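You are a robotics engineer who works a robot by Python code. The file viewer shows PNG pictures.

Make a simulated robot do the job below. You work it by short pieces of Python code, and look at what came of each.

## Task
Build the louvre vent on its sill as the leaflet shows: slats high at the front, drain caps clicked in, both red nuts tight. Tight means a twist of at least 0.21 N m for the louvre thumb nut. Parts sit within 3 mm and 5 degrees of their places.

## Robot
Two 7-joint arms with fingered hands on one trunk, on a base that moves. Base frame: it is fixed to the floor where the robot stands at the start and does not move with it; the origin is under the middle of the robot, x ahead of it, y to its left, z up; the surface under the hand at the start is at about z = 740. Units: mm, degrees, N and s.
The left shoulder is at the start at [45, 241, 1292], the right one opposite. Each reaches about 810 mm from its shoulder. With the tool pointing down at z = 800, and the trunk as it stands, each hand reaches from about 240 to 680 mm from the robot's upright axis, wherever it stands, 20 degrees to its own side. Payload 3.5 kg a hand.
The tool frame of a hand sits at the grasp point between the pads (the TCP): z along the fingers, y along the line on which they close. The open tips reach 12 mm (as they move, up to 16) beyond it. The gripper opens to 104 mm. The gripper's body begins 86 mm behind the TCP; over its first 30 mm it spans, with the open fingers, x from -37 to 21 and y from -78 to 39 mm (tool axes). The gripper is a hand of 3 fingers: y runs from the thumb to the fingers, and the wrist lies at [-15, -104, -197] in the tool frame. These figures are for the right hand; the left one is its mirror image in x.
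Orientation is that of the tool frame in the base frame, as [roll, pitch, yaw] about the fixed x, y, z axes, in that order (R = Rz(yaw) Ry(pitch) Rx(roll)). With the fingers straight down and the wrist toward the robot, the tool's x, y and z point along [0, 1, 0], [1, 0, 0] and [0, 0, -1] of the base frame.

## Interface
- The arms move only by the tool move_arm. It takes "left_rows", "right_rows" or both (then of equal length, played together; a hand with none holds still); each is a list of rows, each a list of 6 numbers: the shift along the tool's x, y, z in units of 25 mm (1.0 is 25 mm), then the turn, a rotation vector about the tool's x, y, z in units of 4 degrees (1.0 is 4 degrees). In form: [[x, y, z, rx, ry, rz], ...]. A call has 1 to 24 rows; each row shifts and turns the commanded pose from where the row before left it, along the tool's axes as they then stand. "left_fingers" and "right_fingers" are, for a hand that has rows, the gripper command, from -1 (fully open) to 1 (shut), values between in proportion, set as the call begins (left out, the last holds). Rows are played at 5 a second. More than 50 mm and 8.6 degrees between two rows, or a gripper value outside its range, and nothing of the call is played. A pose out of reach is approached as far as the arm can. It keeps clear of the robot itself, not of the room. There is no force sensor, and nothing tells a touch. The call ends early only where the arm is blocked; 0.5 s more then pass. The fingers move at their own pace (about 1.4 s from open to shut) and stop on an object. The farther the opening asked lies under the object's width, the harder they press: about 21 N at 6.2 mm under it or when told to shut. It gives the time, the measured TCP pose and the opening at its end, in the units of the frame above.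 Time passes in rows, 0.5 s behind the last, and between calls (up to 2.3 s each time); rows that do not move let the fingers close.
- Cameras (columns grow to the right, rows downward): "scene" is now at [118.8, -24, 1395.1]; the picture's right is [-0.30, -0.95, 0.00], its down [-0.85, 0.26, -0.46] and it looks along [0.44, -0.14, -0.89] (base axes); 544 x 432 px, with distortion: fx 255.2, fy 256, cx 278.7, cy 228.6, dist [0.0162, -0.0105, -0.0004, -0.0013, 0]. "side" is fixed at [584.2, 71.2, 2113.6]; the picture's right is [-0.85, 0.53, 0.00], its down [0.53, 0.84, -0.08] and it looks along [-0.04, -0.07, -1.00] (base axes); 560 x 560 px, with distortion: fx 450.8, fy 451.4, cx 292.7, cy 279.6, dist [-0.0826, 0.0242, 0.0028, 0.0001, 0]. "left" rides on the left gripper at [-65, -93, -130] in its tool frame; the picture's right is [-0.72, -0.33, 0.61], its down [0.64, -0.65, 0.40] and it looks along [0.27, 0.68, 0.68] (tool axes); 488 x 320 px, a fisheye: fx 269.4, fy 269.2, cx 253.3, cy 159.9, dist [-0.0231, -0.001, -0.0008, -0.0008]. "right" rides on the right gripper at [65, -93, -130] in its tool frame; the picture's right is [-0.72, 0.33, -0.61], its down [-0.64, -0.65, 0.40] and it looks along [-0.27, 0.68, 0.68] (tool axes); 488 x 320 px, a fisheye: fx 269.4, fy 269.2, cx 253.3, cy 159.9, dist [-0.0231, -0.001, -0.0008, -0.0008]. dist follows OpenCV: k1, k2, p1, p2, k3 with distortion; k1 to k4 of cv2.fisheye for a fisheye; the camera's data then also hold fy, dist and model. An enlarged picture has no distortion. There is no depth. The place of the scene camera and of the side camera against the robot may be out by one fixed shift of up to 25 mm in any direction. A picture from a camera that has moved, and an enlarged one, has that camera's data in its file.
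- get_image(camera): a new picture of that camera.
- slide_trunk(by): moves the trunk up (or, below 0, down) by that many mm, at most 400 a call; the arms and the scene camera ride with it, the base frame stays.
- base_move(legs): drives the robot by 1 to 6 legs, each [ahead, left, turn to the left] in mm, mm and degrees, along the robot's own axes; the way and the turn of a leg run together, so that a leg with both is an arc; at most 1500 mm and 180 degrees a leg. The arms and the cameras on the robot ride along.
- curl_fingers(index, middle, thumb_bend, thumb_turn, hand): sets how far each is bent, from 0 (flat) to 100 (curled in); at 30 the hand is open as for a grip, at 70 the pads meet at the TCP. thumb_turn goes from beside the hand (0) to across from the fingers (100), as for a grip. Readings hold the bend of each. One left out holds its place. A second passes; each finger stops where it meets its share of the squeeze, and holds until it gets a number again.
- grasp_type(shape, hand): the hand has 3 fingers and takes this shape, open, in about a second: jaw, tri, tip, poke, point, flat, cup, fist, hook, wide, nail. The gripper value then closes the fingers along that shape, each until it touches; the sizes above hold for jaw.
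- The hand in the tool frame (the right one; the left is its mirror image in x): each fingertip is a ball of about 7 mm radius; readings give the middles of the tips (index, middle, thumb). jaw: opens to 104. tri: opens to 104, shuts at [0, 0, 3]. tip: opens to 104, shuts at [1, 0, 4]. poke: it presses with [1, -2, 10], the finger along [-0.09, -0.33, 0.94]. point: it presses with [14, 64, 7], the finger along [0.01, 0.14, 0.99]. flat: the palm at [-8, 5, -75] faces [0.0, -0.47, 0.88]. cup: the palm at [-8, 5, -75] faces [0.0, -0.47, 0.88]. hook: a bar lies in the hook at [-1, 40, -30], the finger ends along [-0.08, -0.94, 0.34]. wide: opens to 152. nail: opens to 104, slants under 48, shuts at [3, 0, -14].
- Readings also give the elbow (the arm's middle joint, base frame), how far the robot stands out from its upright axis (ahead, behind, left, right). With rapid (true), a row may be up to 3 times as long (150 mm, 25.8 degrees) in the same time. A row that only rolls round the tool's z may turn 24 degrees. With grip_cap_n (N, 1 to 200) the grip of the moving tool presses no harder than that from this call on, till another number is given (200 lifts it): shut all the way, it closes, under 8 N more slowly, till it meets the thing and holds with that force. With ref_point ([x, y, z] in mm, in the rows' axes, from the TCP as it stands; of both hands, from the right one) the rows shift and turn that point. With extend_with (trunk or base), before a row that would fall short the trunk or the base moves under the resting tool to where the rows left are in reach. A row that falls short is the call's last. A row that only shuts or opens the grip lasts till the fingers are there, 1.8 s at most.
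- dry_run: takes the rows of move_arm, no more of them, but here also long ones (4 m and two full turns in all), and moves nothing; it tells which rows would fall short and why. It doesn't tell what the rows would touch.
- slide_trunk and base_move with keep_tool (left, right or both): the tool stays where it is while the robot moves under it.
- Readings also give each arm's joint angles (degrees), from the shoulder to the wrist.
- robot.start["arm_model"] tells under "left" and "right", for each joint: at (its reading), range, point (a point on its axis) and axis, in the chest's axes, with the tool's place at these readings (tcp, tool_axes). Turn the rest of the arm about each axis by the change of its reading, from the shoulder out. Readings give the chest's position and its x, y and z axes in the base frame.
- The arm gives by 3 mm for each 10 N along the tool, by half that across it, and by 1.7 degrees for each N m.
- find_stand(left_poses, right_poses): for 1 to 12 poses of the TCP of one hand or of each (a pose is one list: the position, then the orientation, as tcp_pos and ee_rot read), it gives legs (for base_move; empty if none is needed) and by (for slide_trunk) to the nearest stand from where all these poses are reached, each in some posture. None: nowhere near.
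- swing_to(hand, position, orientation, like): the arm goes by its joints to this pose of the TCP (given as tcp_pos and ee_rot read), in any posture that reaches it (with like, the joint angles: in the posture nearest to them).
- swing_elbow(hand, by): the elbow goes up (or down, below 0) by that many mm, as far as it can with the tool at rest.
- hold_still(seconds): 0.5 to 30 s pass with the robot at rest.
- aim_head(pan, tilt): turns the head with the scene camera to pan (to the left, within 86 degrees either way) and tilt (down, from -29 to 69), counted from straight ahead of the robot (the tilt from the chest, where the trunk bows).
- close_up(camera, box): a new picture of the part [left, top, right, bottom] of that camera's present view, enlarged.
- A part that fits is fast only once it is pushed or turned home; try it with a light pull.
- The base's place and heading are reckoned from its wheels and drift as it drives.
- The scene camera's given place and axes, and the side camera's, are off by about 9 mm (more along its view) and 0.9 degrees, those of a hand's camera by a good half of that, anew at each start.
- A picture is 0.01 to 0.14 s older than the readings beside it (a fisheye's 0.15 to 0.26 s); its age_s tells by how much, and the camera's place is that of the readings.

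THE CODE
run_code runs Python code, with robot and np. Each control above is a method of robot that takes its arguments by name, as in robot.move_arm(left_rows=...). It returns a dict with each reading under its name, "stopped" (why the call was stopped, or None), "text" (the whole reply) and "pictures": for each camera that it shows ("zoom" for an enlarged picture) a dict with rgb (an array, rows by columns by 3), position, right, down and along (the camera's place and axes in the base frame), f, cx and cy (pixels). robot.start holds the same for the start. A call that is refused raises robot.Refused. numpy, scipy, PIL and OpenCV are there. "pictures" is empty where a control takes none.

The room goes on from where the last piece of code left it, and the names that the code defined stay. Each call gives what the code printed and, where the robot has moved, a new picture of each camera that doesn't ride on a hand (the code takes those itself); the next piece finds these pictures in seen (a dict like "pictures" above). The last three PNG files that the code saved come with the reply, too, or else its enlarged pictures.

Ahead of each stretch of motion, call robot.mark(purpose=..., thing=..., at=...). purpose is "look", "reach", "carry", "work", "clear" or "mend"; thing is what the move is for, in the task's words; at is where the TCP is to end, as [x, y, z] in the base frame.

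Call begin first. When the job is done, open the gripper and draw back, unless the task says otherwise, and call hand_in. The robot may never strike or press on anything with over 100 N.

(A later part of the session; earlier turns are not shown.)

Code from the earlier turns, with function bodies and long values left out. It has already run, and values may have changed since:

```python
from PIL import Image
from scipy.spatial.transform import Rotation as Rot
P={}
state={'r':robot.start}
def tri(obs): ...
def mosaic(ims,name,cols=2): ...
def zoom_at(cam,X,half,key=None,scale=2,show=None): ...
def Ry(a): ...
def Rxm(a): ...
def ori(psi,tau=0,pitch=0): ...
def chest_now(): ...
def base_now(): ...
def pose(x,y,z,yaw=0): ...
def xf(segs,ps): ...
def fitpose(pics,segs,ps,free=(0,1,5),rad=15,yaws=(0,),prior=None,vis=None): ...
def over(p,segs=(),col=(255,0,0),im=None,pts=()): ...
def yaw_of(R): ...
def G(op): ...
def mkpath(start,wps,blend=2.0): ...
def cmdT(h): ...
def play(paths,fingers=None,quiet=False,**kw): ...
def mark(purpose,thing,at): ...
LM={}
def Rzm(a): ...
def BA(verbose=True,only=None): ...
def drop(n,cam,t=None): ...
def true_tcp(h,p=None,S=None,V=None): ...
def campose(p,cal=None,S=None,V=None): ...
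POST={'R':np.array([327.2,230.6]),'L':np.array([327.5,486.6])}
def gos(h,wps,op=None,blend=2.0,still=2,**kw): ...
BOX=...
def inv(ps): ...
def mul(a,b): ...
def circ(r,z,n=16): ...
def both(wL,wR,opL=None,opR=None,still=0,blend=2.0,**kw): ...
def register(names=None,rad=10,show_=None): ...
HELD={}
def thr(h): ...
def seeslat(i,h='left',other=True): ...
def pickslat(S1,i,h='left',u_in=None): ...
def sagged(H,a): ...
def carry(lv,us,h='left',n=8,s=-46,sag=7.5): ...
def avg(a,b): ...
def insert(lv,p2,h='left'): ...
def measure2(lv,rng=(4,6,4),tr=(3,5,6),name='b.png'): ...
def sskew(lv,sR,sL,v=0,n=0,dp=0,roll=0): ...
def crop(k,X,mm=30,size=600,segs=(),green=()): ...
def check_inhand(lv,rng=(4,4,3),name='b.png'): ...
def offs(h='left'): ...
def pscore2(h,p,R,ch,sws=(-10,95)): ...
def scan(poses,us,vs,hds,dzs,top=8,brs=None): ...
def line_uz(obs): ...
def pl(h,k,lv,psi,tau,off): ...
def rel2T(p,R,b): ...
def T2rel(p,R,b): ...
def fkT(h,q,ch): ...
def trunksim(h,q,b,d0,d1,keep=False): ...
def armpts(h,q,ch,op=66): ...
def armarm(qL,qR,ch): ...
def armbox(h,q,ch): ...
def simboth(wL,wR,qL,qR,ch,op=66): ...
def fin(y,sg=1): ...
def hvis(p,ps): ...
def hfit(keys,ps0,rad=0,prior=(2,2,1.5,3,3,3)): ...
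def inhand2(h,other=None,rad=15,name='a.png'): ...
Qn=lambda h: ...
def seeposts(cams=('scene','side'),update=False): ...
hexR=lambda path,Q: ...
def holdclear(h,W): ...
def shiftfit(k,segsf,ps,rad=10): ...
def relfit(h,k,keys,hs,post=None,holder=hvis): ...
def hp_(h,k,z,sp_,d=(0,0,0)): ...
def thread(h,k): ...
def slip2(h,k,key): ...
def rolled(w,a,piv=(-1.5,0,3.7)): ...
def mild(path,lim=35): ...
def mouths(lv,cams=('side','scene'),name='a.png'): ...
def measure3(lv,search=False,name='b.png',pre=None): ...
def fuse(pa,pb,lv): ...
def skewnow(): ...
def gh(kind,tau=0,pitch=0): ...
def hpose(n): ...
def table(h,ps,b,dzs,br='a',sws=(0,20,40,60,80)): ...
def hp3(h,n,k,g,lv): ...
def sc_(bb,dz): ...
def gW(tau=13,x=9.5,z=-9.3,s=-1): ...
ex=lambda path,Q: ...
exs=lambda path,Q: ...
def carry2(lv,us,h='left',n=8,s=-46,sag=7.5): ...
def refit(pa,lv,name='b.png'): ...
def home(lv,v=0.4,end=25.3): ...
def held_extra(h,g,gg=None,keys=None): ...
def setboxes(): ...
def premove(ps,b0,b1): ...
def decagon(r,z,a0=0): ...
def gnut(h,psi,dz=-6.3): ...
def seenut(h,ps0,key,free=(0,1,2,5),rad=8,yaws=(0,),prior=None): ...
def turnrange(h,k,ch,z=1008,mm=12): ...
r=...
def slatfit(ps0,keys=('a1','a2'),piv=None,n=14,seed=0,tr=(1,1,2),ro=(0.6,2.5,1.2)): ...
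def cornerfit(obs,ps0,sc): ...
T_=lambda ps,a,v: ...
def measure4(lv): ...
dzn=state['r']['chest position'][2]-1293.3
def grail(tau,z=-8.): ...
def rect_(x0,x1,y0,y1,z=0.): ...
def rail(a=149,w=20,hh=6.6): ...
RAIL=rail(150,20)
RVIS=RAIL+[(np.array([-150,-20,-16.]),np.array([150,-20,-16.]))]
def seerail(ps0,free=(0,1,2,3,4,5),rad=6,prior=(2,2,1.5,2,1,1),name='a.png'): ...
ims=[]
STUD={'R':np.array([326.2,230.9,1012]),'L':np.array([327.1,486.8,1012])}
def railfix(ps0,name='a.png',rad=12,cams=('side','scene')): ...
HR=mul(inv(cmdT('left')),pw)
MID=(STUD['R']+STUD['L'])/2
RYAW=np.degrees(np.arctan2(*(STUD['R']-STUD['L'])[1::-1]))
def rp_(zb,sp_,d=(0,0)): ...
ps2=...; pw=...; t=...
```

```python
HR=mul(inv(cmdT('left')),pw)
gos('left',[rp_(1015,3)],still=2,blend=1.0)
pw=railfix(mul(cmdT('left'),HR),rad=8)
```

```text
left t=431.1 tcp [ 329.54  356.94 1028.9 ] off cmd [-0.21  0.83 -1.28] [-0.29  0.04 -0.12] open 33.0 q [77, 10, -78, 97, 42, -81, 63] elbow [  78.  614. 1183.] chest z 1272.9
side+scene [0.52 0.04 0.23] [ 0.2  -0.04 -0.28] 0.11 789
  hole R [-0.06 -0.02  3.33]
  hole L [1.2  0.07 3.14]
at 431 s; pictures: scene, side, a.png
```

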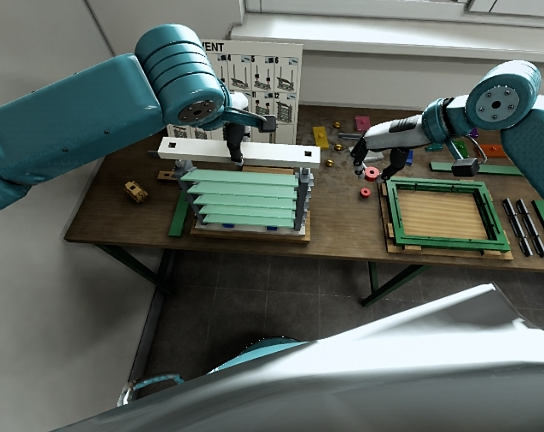

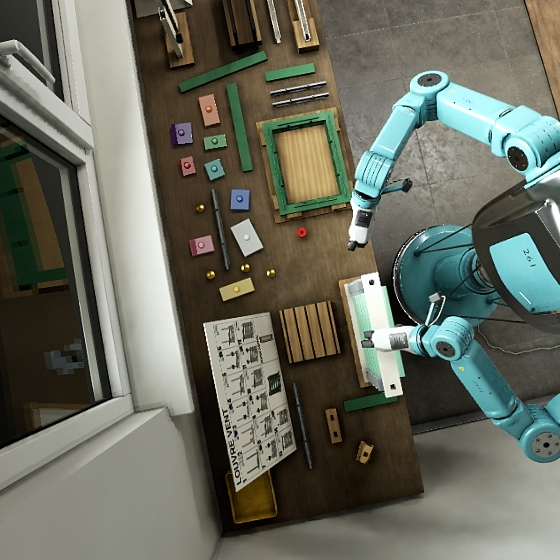

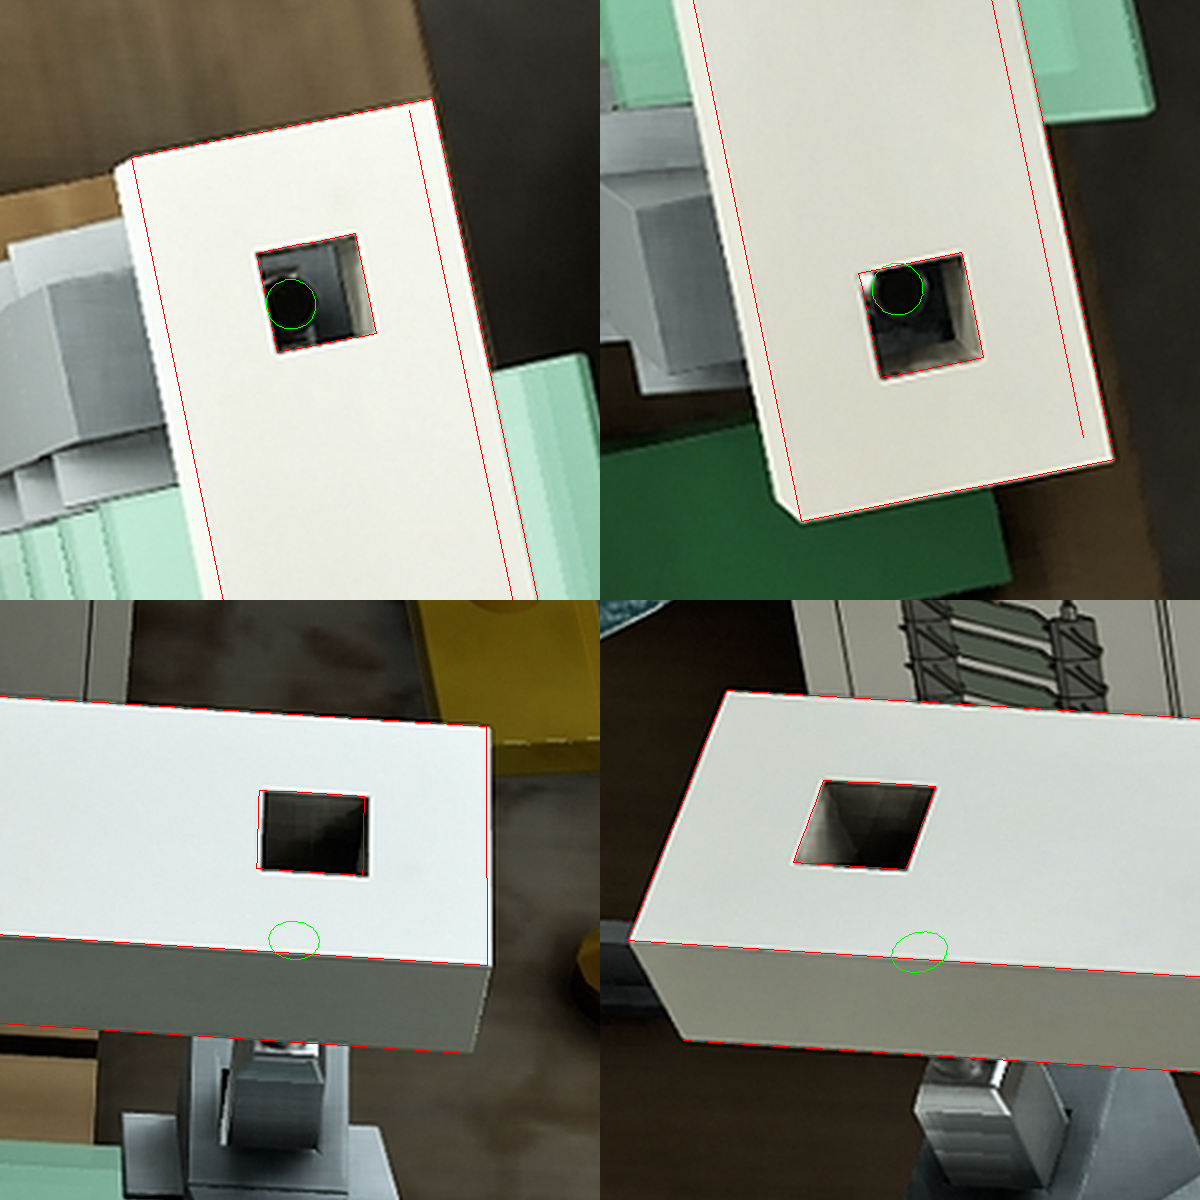

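```python
HR=mul(inv(cmdT('left')),pw)
gos('left',[rp_(997,6)],still=1,blend=1.0)
pw=railfix(mul(cmdT('left'),HR),rad=6); e=[pw[0]+pw[1]@[x,0,-16]-STUD[k] for k,x in (('R',128),('L',-128))]
if max(np.abs(x[:2]).max() for x in e)<2.0 and max(x[2] for x in e)<-12:
    HR=mul(inv(cmdT('left')),pw)
    gos('left',[rp_(988,3),rp_(981,3.5)],still=1,blend=1.0); pw=railfix(mul(cmdT('left'),HR),rad=8)
```

```text
left t=432.6 tcp [ 328.68  356.09 1010.8 ] off cmd [-0.56 -0.   -1.14] [ 0.17 -0.26  0.  ] open 33.1 q [76, 10, -80, 96, 40, -80, 64] elbow [  73.  614. 1177.] chest z 1272.9
side+scene [ 0.14 -0.25 -0.78] [0.3  0.87 0.28] 0.12 799
  hole R [  0.86  -0.04 -17.72]
  hole L [ -0.42   0.03 -13.84]
left t=434.3 tcp [327.96 357.74 996.8 ] off cmd [-1.13  1.42  0.06] [-0.06  0.03 -0.24] open 33.1 q [74, 10, -80, 95, 39, -78, 64] elbow [  68.  614. 1168.] chest z 1272.9
side+scene [-0.66  0.05  0.31] [-0.18 -0.59  0.12] 0.12 748
  hole R [ -0.43  -0.15 -29.38]
  hole L [ -0.99  -0.07 -31.99]
at 434 s; pictures: scene, side, a.png
```

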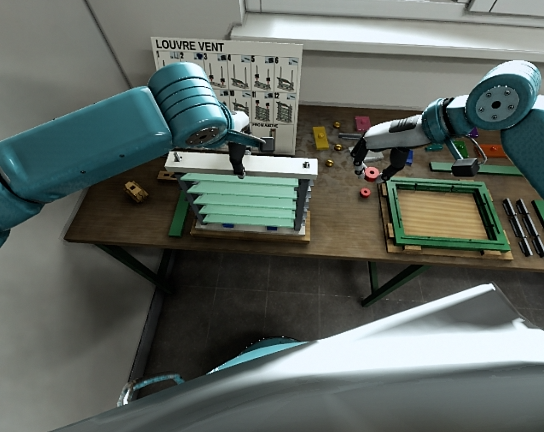

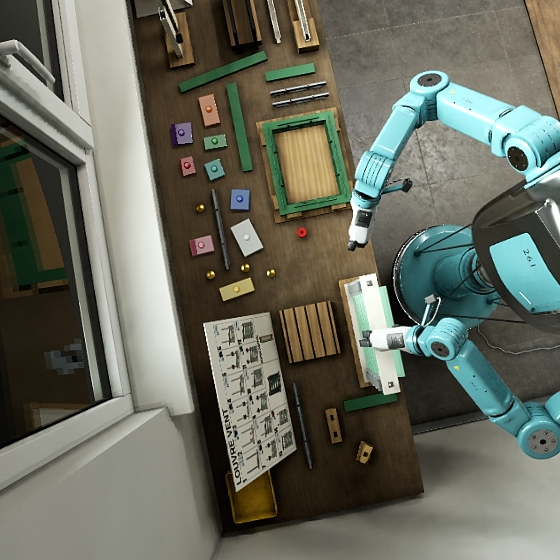

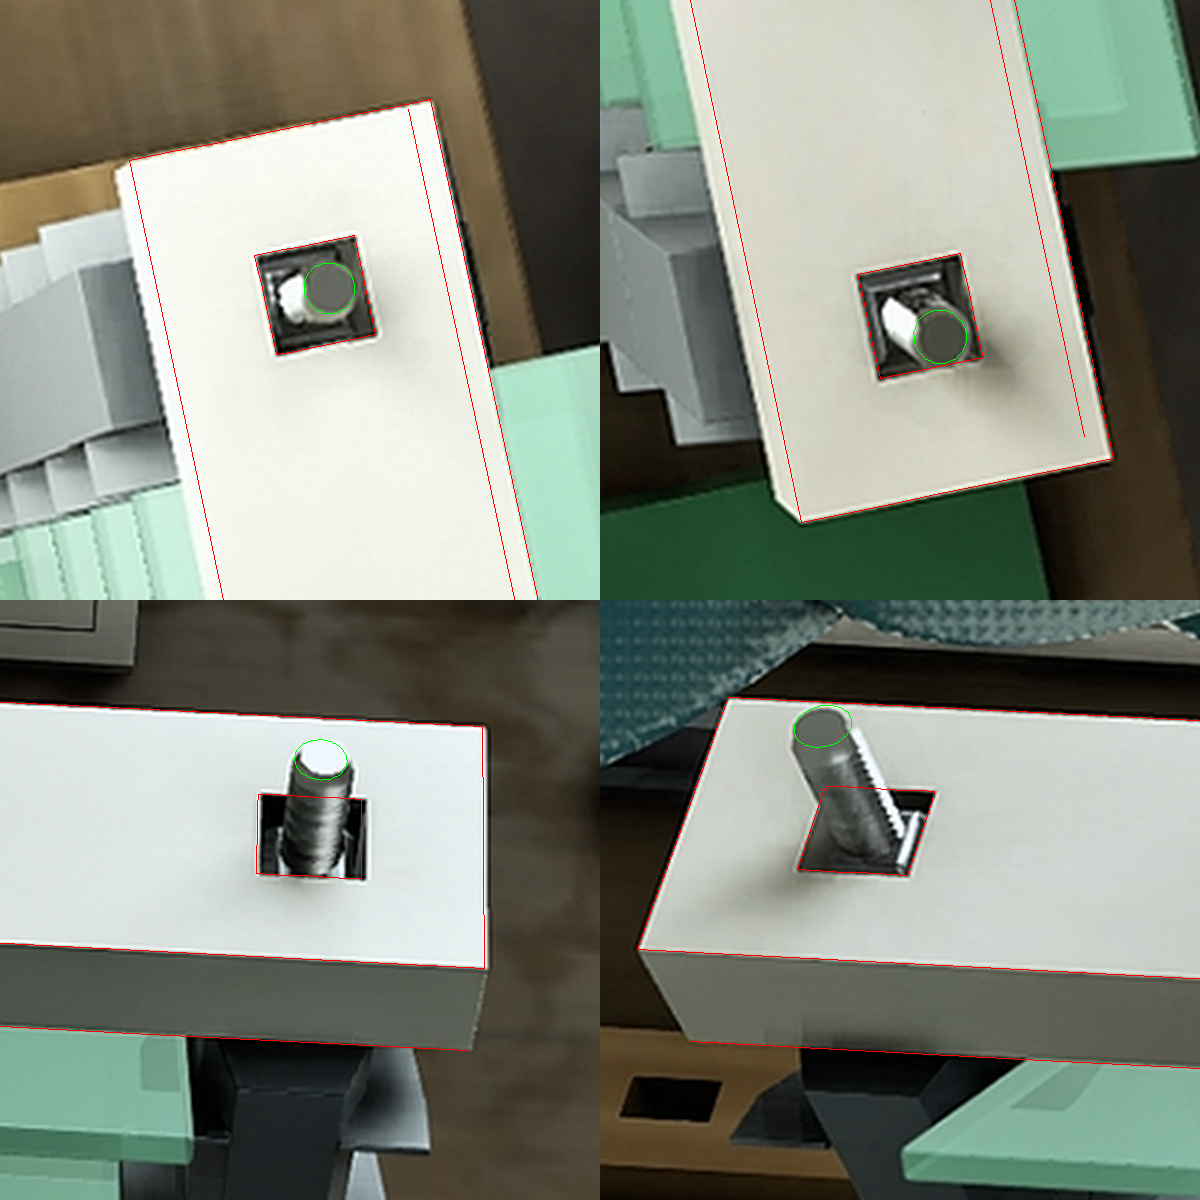

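```python
def nutfit(h,ps0,key='rN2',rad=10,yaws=(-6,0,6),prior=(2,2,1,3,3,5),free=(0,1,2,3,4,5)):
    p=zoom_at(h,ps0[0]-[0,0,5],62,key,2); ps,e,c=fitpose([key],None,ps0,free=free,rad=rad,yaws=yaws,prior=prior,vis=nvis); t=true_tcp(h,p)
    print(h,'nut',ps[0],'moved',ps[0]-ps0[0],np.degrees(Rot.from_matrix(ps[1]@ps0[1].T).as_rotvec()),'axis',np.degrees(ps[1][:2,2]),round(e,2),c); return ps,t
def nvis(p,ps,r=15.0):
    """silhouette of the nut's disc: far top edges and near bottom edges, and the hole"""
    c=ps[1].T@(campose(p)[0]-ps[0]); S=circ(4.4,0)
    for (a,b_),(a2,b2) in zip(decagon(r,-0.25),decagon(r,-11.9)):
        m=(a+b_)/2; n=m/np.linalg.norm(m[:2]); n[2]=0; f=(c-m)@n/np.linalg.norm((c-m)[:2])
        if f<-0.05: S.append((a,b_))
        elif f>0.2: S+=[(a2,b2),(a+[0,0,-0.15],b_+[0,0,-0.15])]
    return S
ps0=mul(true_tcp('right'),HELD['right']); psn,t=nutfit('right',ps0); zoom_at('scene',psn[0],46,'n2d',2); zoom_at('side',psn[0],47,'n2e',2)
q1,e,c=fitpose(['n2d'],None,psn,free=(0,1,2,3,4,5),rad=10,prior=(3,3,3,4,4,4),vis=nvis); print('scene',q1[0]-psn[0],np.degrees(q1[1][:2,2]),e,c)
mosaic([over('rN2',xf(nvis(P['rN2'],psn),psn)).resize((800,800),Image.LANCZOS),crop('n2d',q1[0]-[0,0,5],32,800,segs=xf(nvis(P['n2d'],q1),q1))],'a.png',2)
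HELD['right']=mul(inv(t),psn); print(HELD['right'][0],HELD['right'][1][:,2])
```

```text
right nut [328.32  97.27 988.23] moved [-0.6  -1.41  2.39] [-1.32 -1.34 -3.16] axis [ 1.42 -0.52] 0.11 118
scene [-2.36  0.85  2.37] [2.28 0.85] 0.19121519460778078 50
[-4.52 -2.59 -3.23] [-0.03  0.   -1.  ]
at 434 s; pictures: a.png
```

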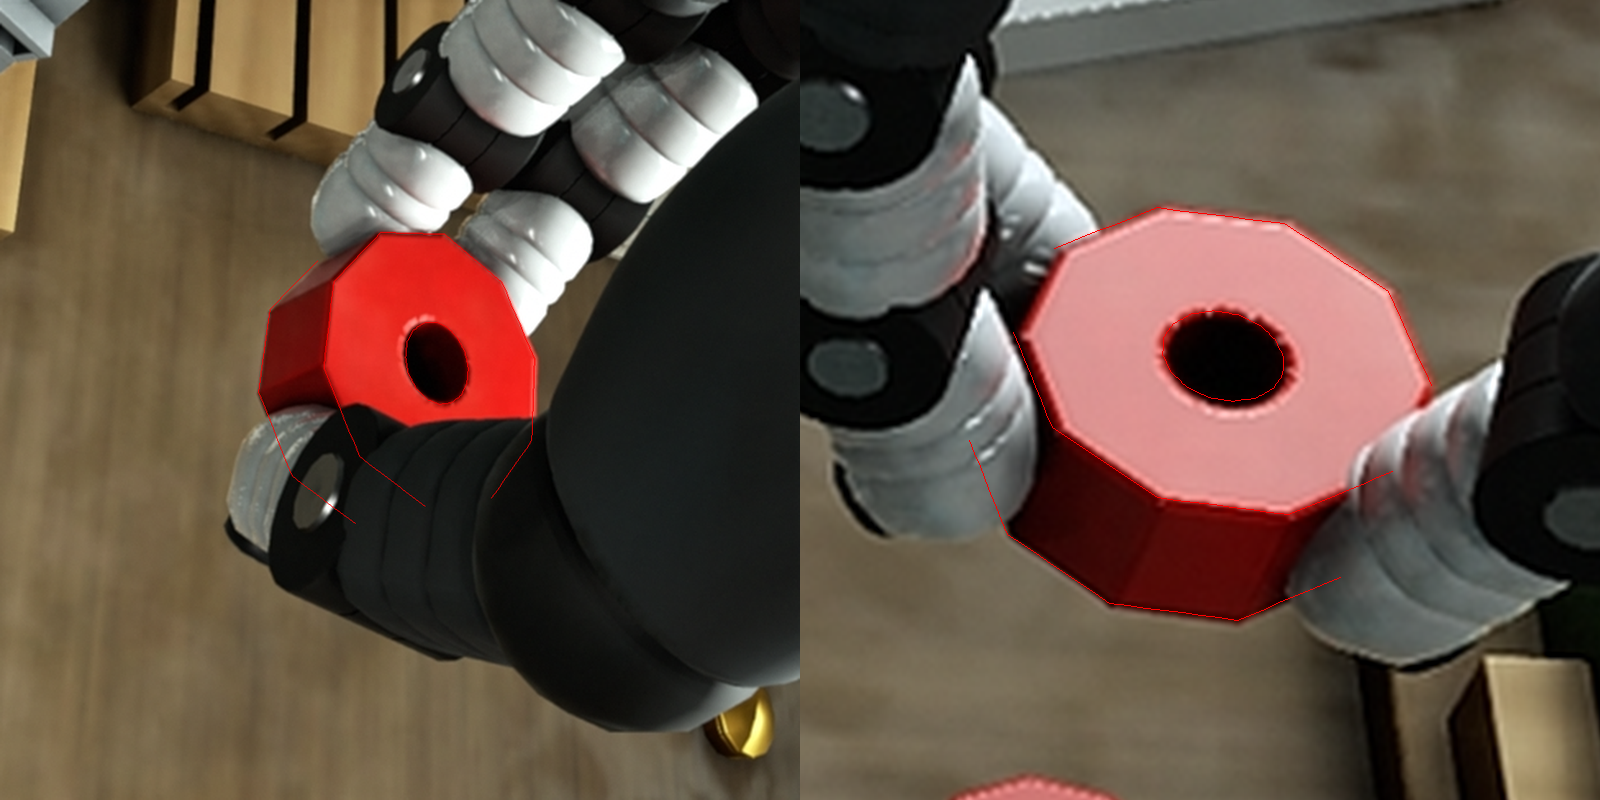

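```python
BOX['rail']=((306,208,979),(347,509,996)); BOX['louvre']=((282,240,769),(353,478,979))
ch=chest_now(); b=base_now(); qR=np.array(state['r']['right_joint angles']); qL=np.array(state['r']['left_joint angles']); cR=cmdT('right'); cL=cmdT('left')
def level(H):
    """tool orientation correction so that the held nut's axis is upright"""
    a=H[1][:,2]; ax=np.cross(a,[0,0,-1.]); return Rot.from_rotvec(ax/np.linalg.norm(ax)*np.arcsin(np.linalg.norm(ax))).as_matrix()
def npose(k,ztop,psi,H,d=(0,0)):
    R=ori(psi)@level(H); return np.array([STUD[k][0]+d[0],STUD[k][1]+d[1],ztop])-R@H[0],R
for psi in (130,115,100,60,20,0,-15): print(psi,end=' '); table('right',npose('L',1030,psi,HELD['right']),b,(dzn,),sws=(20,50,80))
waitL=(np.array([285,655,1065.]),ori(-25))
WLw=[(cL[0]+[2,0,34],cL[1],16),(np.array([318,430,1075.]),ori(-3,3)),(*waitL,40)]
WRn=[(np.array([326,130,1070.]),ori(72)),(np.array([326,400,1075.]),ori(100)),(*npose('L',1044,112,HELD['right']),25)]
state['skip']=['louvre','rail']; qLw,qRn=simboth(WLw,WRn,qL,qR,ch,op=44)
turn=[npose('L',1030,p,HELD['right']) for p in np.linspace(112,0,15)]; simboth(None,turn,qLw,qRn,ch,op=30); state['skip']=[]
```

```text
130 -21.700000000000045 557 [68, -15, -21, 46, 50, -99, -74] m8 p130 | [73, -6, -46, 46, 76, -89, -69] m17 p134 | [84, 0, -75, 46, 105, -76, -69] m23 p158
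115 -21.700000000000045 530 [61, -13, -23, 60, 46, -96, -57] m10 p111 | [68, -2, -46, 60, 70, -84, -49] m21 p116 | [82, 6, -75, 60, 97, -67, -47] m29 p150
100 -21.700000000000045 506 [55, -12, -24, 71, 39, -93, -41] m11 p105 | [64, 1, -47, 71, 61, -80, -30] m24 p107 | [80, 10, -75, 71, 85, -62, -24] m33 p146
60 -21.700000000000045 465 [47, -15, -29, 85, 11, -91, -2] m8 p121 | [58, 0, -49, 85, 31, -84, 16] m23 p104 | [77, 9, -75, 85, 50, -70, 34] m32 p142
20 -21.700000000000045 480 [46, -23, -33, 81, -18, -98, 33] m0 p157 | [58, -10, -52, 81, 6, -100, 52] m13 p118 | [76, -1, -75, 81, 32, -93, 72] m22 p142
0 -21.700000000000045 506 [49, -28, -33, 71, -28, -103, 51] m-5 p174 | [61, -16, -52, 71, -1, -107, 68] m7 p135 | [77, -8, -75, 71, 29, -103, 87] m12 p151
-15 -21.700000000000045 530 [54, -32, -31, 61, -33, -107, 66] m-9 p176 | [64, -21, -51, 61, -4, -111, 80] m2 p155 | [78, -14, -75, 61, 29, -108, 97] m7 p166
 left 12 rows; margin 33 (j2) min|q6| 64 err 0.0 {} q [76, 51, -65, 92, 84, -64, -9] elbow [ -74.  765. 1216.]
 right 14 rows; margin 20 (j4) min|q6| 77 err 0.0 {'postL': 23} q [69, -1, -46, 62, 69, -84, -45] elbow [ 235.  162. 1158.]
  arm-arm [163, 132, 130, 108, 92, 100, 75] end 70 {}
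 right 16 rows; margin 7 (j2) min|q6| 78 err 0.0 {'postL': 7} q [62, -16, -53, 70, 1, -107, 69] elbow [ 178.  222. 1131.]
  arm-arm [70, 68, 67, 70, 79, 89, 75, 60] end 59 {}
at 434 s; pictures: none, as the robot has not moved
```

```python
HR=mul(inv(cmdT('left')),pw); c1=rp_(979.6,2)
gos('left',[c1],still=0,blend=1.0); cL=cmdT('left')
mark('clear','head rail',(265,675,1060))
o1=(cL[0]+[2.5,0,1.5],cL[1])
play({'left':[(cL[0]+[1,0,0.5],cL[1]),o1,o1]+mkpath(o1,[(cL[0]+[3,0,30],cL[1],14)],1.0)},{'left':G(46)})
pw=railfix((np.r_[MID[:2],995.4],Rzm(RYAW)),rad=6)
e=[pw[0]+pw[1]@[x,0,-16]-STUD[k] for k,x in (('R',128),('L',-128))]
waitL=(np.array([265,675,1060.]),ori(-20)); WLw=[(np.array([318,430,1075.]),ori(-3,3)),(*waitL,40)]
WRn=[(np.array([326,125,1070.]),ori(74)),(np.array([326,400,1075.]),ori(106)),(*npose('L',1044,120,HELD['right']),25)]
state['skip']=['louvre','rail']; simboth(WLw,WRn,np.array(state['r']['left_joint angles']),qR,ch,op=44); state['skip']=[]
if max(x[2] for x in e)<-31.5:
    mark('carry','red nut',npose('L',1030,120,HELD['right'])[0])
    both(WLw,WRn,still=2)
```

```text
left t=435.1 tcp [329.98 356.9  994.8 ] off cmd [ 0.24  0.63 -0.21] [-0.15  0.31 -0.11] open 33.1 q [74, 10, -80, 95, 39, -78, 64] elbow [  68.  611. 1166.] chest z 1272.9
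left t=437.0 tcp [ 332.78  356.56 1024.1 ] off cmd [ 0.04  0.29 -0.91] [-0.15  0.31 -0.11] open 46.2 q [77, 9, -79, 95, 42, -80, 63] elbow [  75.  612. 1185.] chest z 1272.7
side+scene [-0.67  0.11  0.29] [-0.41 -0.71 -0.44] 0.15 721
  hole R [ -1.77  -0.12 -30.72]
  hole L [  0.2   -0.06 -33.91]
 left 11 rows; margin 34 (j2) min|q6| 62 err 0.0 {} q [75, 57, -66, 96, 83, -62, -4] elbow [-101.  775. 1219.]
 right 14 rows; margin 20 (j2) min|q6| 77 err 0.0 {'postL': 22} q [71, -3, -46, 55, 73, -86, -55] elbow [ 234.  173. 1171.]
  arm-arm [179, 205, 196, 171, 152, 134, 99] end 94 {}
at 437 s; pictures: scene, side, a.png
```

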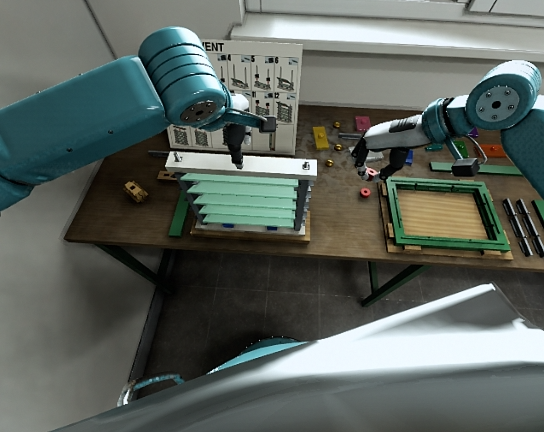

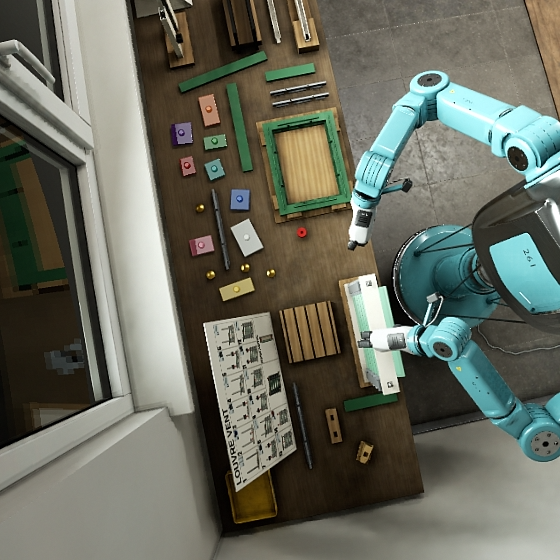

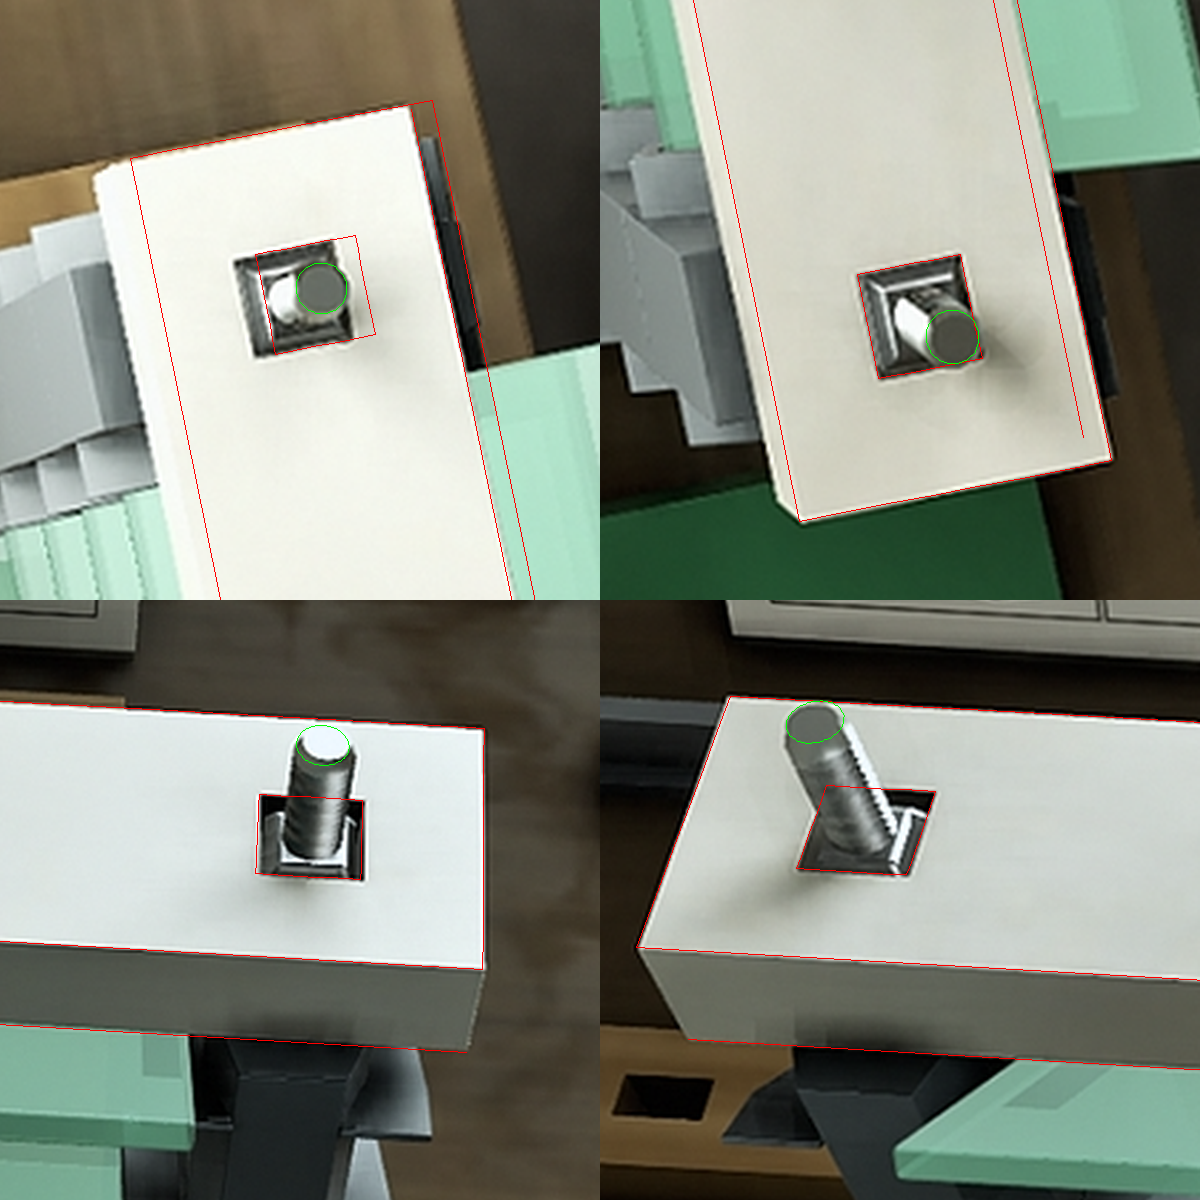

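```python
pw=railfix((np.r_[MID[0]+0.3,MID[1],994.1],Rzm(RYAW)),rad=0)
e=[pw[0]+pw[1]@[x,0,-16]-STUD[k] for k,x in (('R',128),('L',-128))]
if max(x[2] for x in e)<-32:
    ZRAIL=pw[0][2]; pRail=pw
    mark('carry','red nut',npose('L',1030,120,HELD['right'])[0])
    both(WLw,WRn,still=2)
    psn,t=nutfit('right',mul(true_tcp('right'),HELD['right'])); HELD['right']=mul(inv(t),psn)
    X=np.r_[STUD['L'][:2],1022]
    for key,cam,hf in (('u1','right',62),('u2','scene',46),('u3','side',47),('u4','left',41)): zoom_at(cam,X,hf,key,2)
    mosaic([crop(k,X,42,700,segs=xf(nvis(P[k],psn),psn),green=xf(circ(3.3,0),pose(*STUD['L']))+xf(RAIL,pRail)) for k in('u1','u2','u3','u4')],'b.png',2)
```

```text
side+scene [ 0.31 -0.04  0.14] [-0.07 -0.05  0.14] 0.13 750
  hole R [  0.89  -0.1  -33.64]
  hole L [  0.28  -0.   -33.88]
left t=440.5 tcp [ 264.17  675.85 1059.5 ] off cmd [-0.83  0.85 -0.5 ] [-0.13 -0.06 -0.18] open 46.2 q [75, 56, -65, 96, 83, -62, -5] elbow [-101.  776. 1218.] chest z 1273.0
right t=440.5 tcp [ 322.19  486.66 1040.  ] off cmd [ 0.22 -0.17 -0.64] [-0.07 -0.01 -0.39] open 10.4 q [73, -1, -50, 56, 77, -84, -54] elbow [ 236.  166. 1179.] chest z 1273.0
right nut [ 330.22  487.18 1043.64] moved [2.91 0.59 0.28] [ 4.59  4.28 -1.13] axis [ 4.21 -4.55] 0.13 49
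at 440 s; pictures: scene, side, a.png, b.png
```

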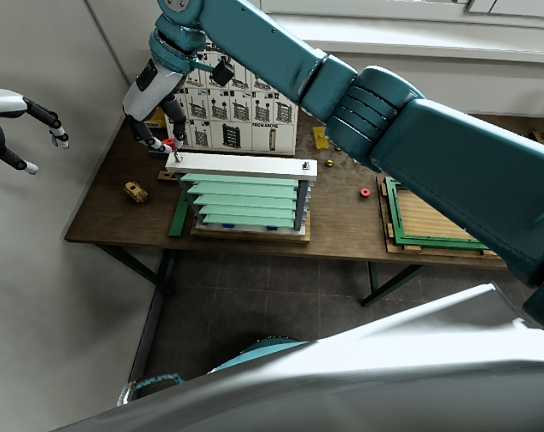

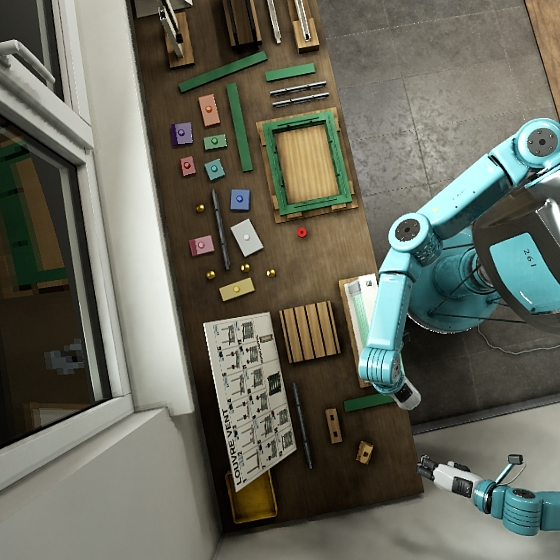

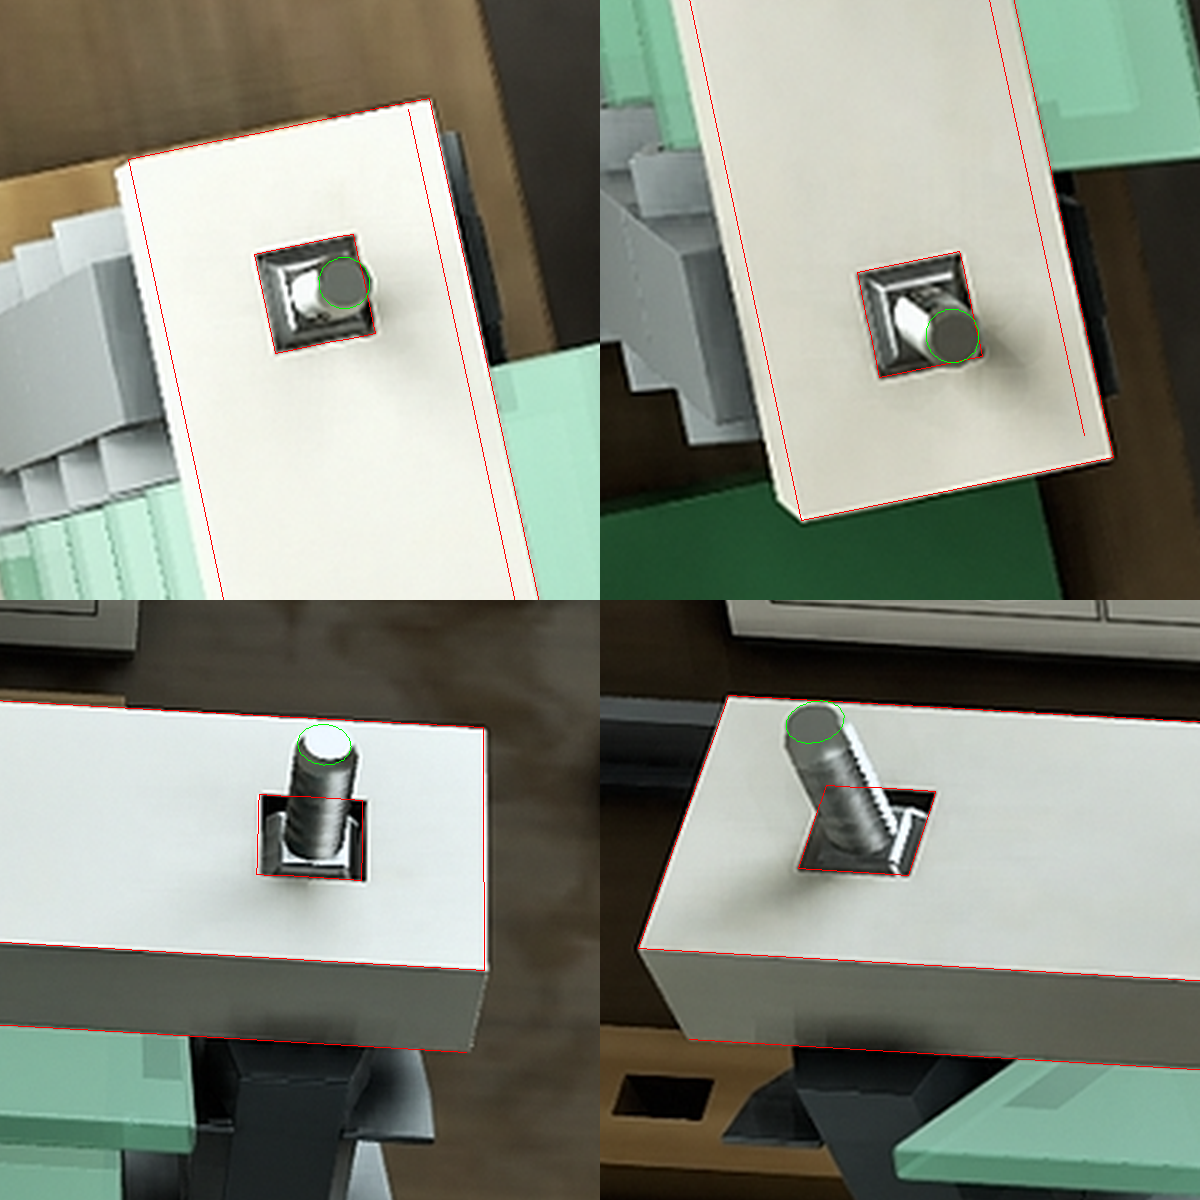

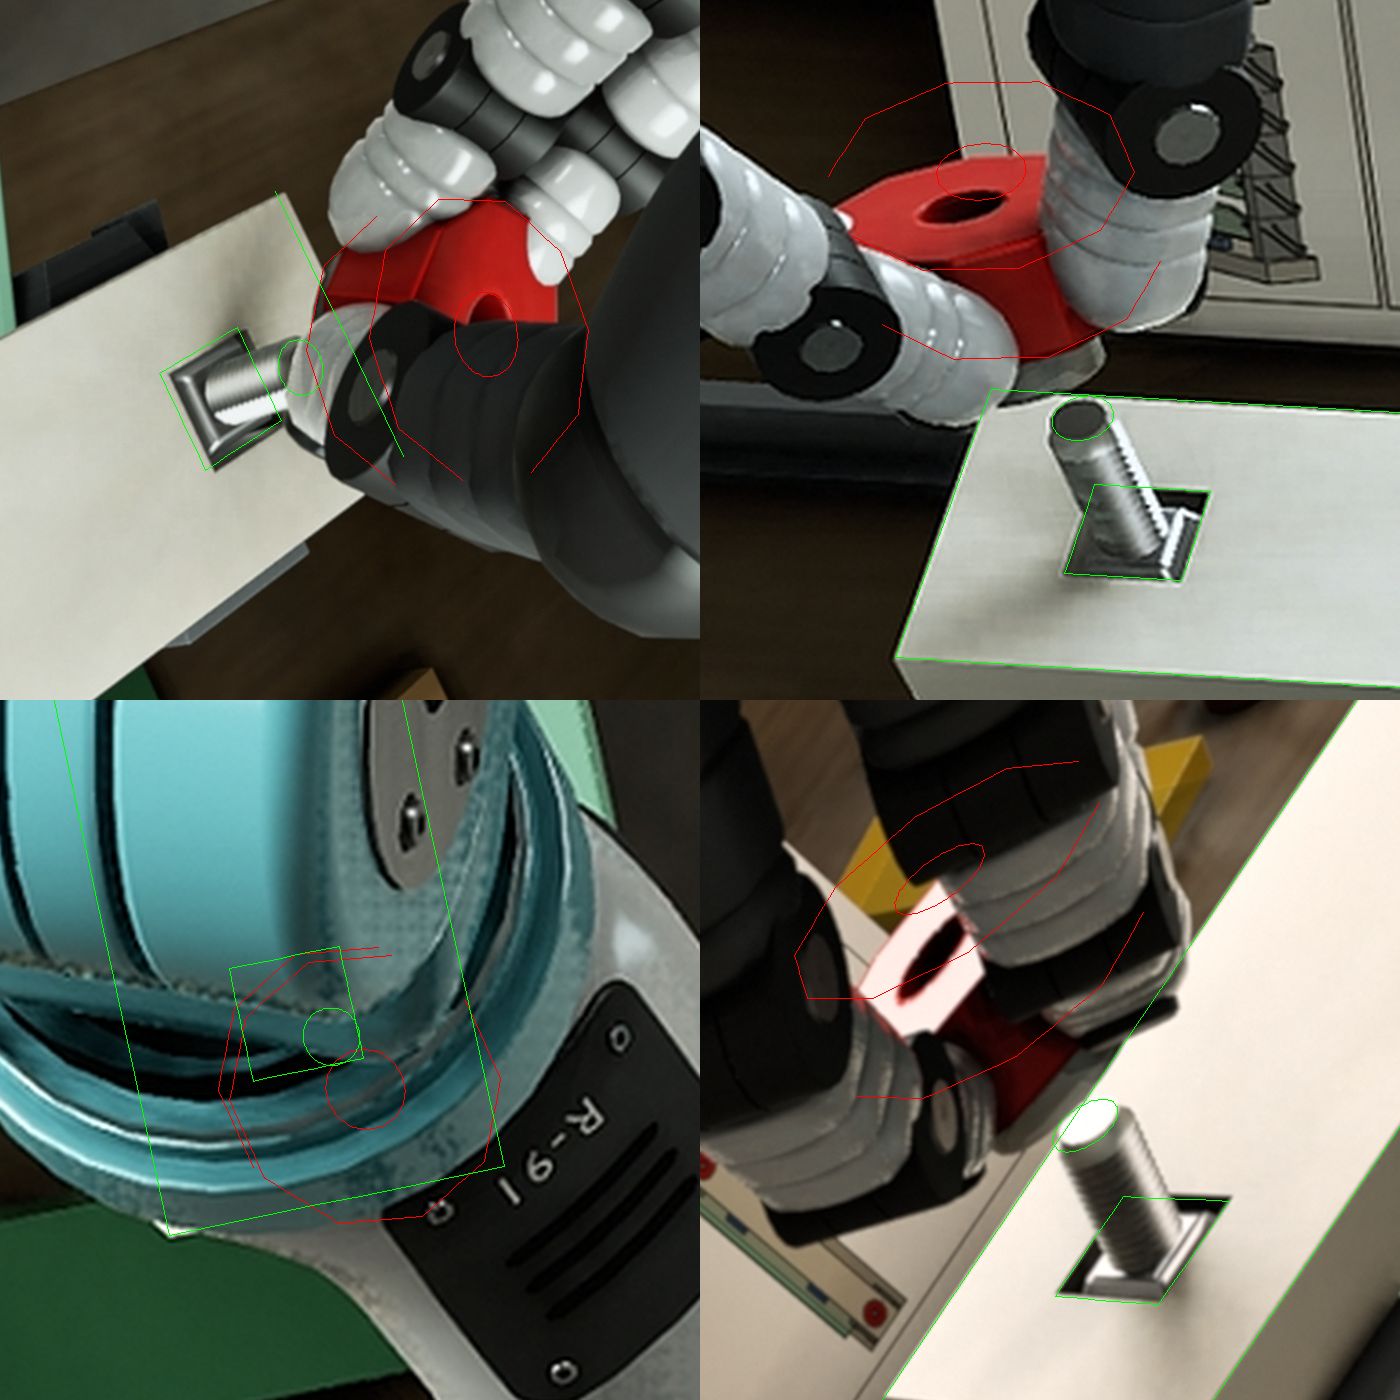

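```python
X=np.array([331,487,1033.])
for key,cam,hf in (('w1','right',62),('w2','scene',46),('w4','left',41)): p=zoom_at(cam,X,hf,key,2)
r=robot.get_image(camera='right'); print(r['time_s'],{k:v for k,v in r.items() if k.startswith('right_')})
print(state['r']['right_fingertips'],state['r']['right_bend'])
mosaic([crop(k,X,32,900) for k in('w1','w2','w4')]+[crop('u2',X,32,900)],'a.png',2)
```

```text
Traceback (most recent call last):
  File "code271", line 3, in <module>
    r=robot.get_image(camera='right'); print(r['time_s'],{k:v for k,v in r.items() if k.startswith('right_')})
                                             ~^^^^^^^^^^
KeyError: 'time_s'
at 440 s; pictures: 2306_zoom.png, 2308_zoom.png, 2310_zoom.png
```

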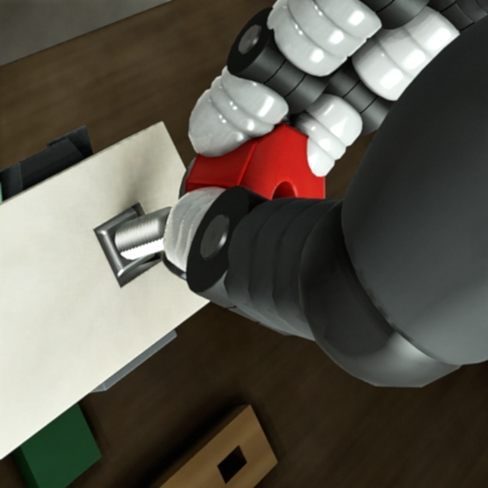

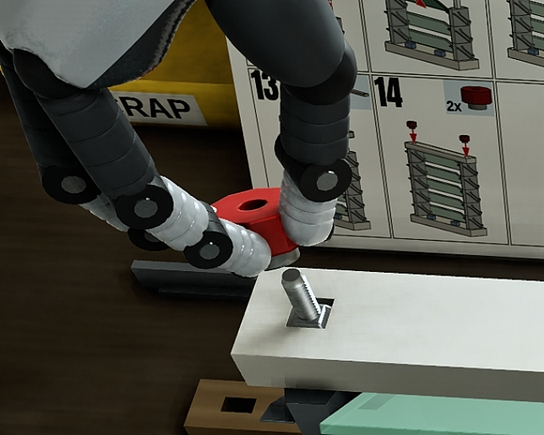

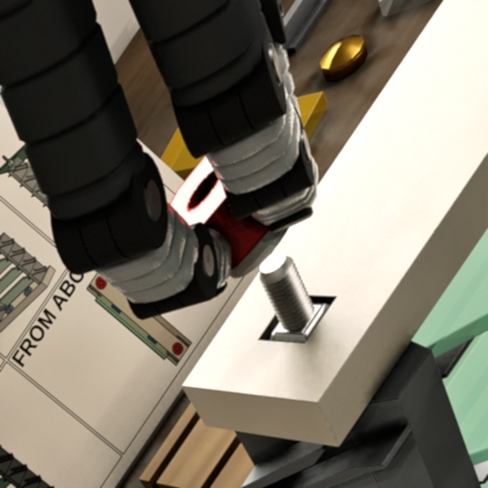

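```python
print(state['r']['right_fingertips'],state['r']['right_bend'])
Xh,res=tri({'w2':(253*2,205*2),'w4':(202*2,190*2)}); print(Xh,res)
t=true_tcp('right',P['w1']); print('in tool',t[1].T@(Xh-t[0]))
def redmask(k):
    a=P[k]['rgb'].astype(float); return (a[...,0]>1.9*a[...,1]+8)&(a[...,0]>1.9*a[...,2]+8)
best=[]
for tx in (-10,0,10):
    for ty in (10,20,30):
        for yz in range(0,36,9):
            p0=(Xh,Rxm(tx)@Ry(ty)@Rzm(yz))
            try: q,e,c=fitpose(['w2','w4','w1'],None,p0,free=(0,1,2,3,4,5),rad=0,prior=(1,1,1,6,6,6),vis=nvis); best.append((-c*(0.6-min(e,0.5)),e,c,q))
            except Exception as ex: pass
best.sort(key=lambda x:x[0])
for _,e,c,q in best[:6]: print(round(e,2),c,q[0],np.degrees(np.arcsin(q[1][:2,2])),round(yaw_of(q[1])%36))
q=best[0][3]
mosaic([crop(k,X,32,800,segs=xf(nvis(P[k],q),q),green=xf(circ(8,-18),q)) for k in('w1','w2','w4')]+[crop('w2',X,32,800)],'a.png',2)
```

```text
[[5.1, 5.8, 3.2], [-12.1, 15.1, 5.3], [0.6, -13.7, 1.3]] [71.0, 63.0, 64.0, 100.0]
[ 330.76  491.22 1038.41] [0.28 0.28]
in tool [-9.66 -0.97  2.12]
0.2 164 [ 330.82  491.75 1038.62] [21.93  7.02] 18
0.16 146 [ 330.91  491.82 1038.4 ] [20.39  1.99] 16
0.18 147 [ 330.71  491.64 1038.52] [20.43  2.46] 19
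0.19 148 [ 330.85  491.79 1038.42] [20.21  1.96] 18
0.2 148 [ 331.2   490.81 1038.16] [20.68  5.91] 27
0.23 147 [ 331.01  491.44 1038.48] [22.08  6.88] 17
at 440 s; pictures: a.png
```

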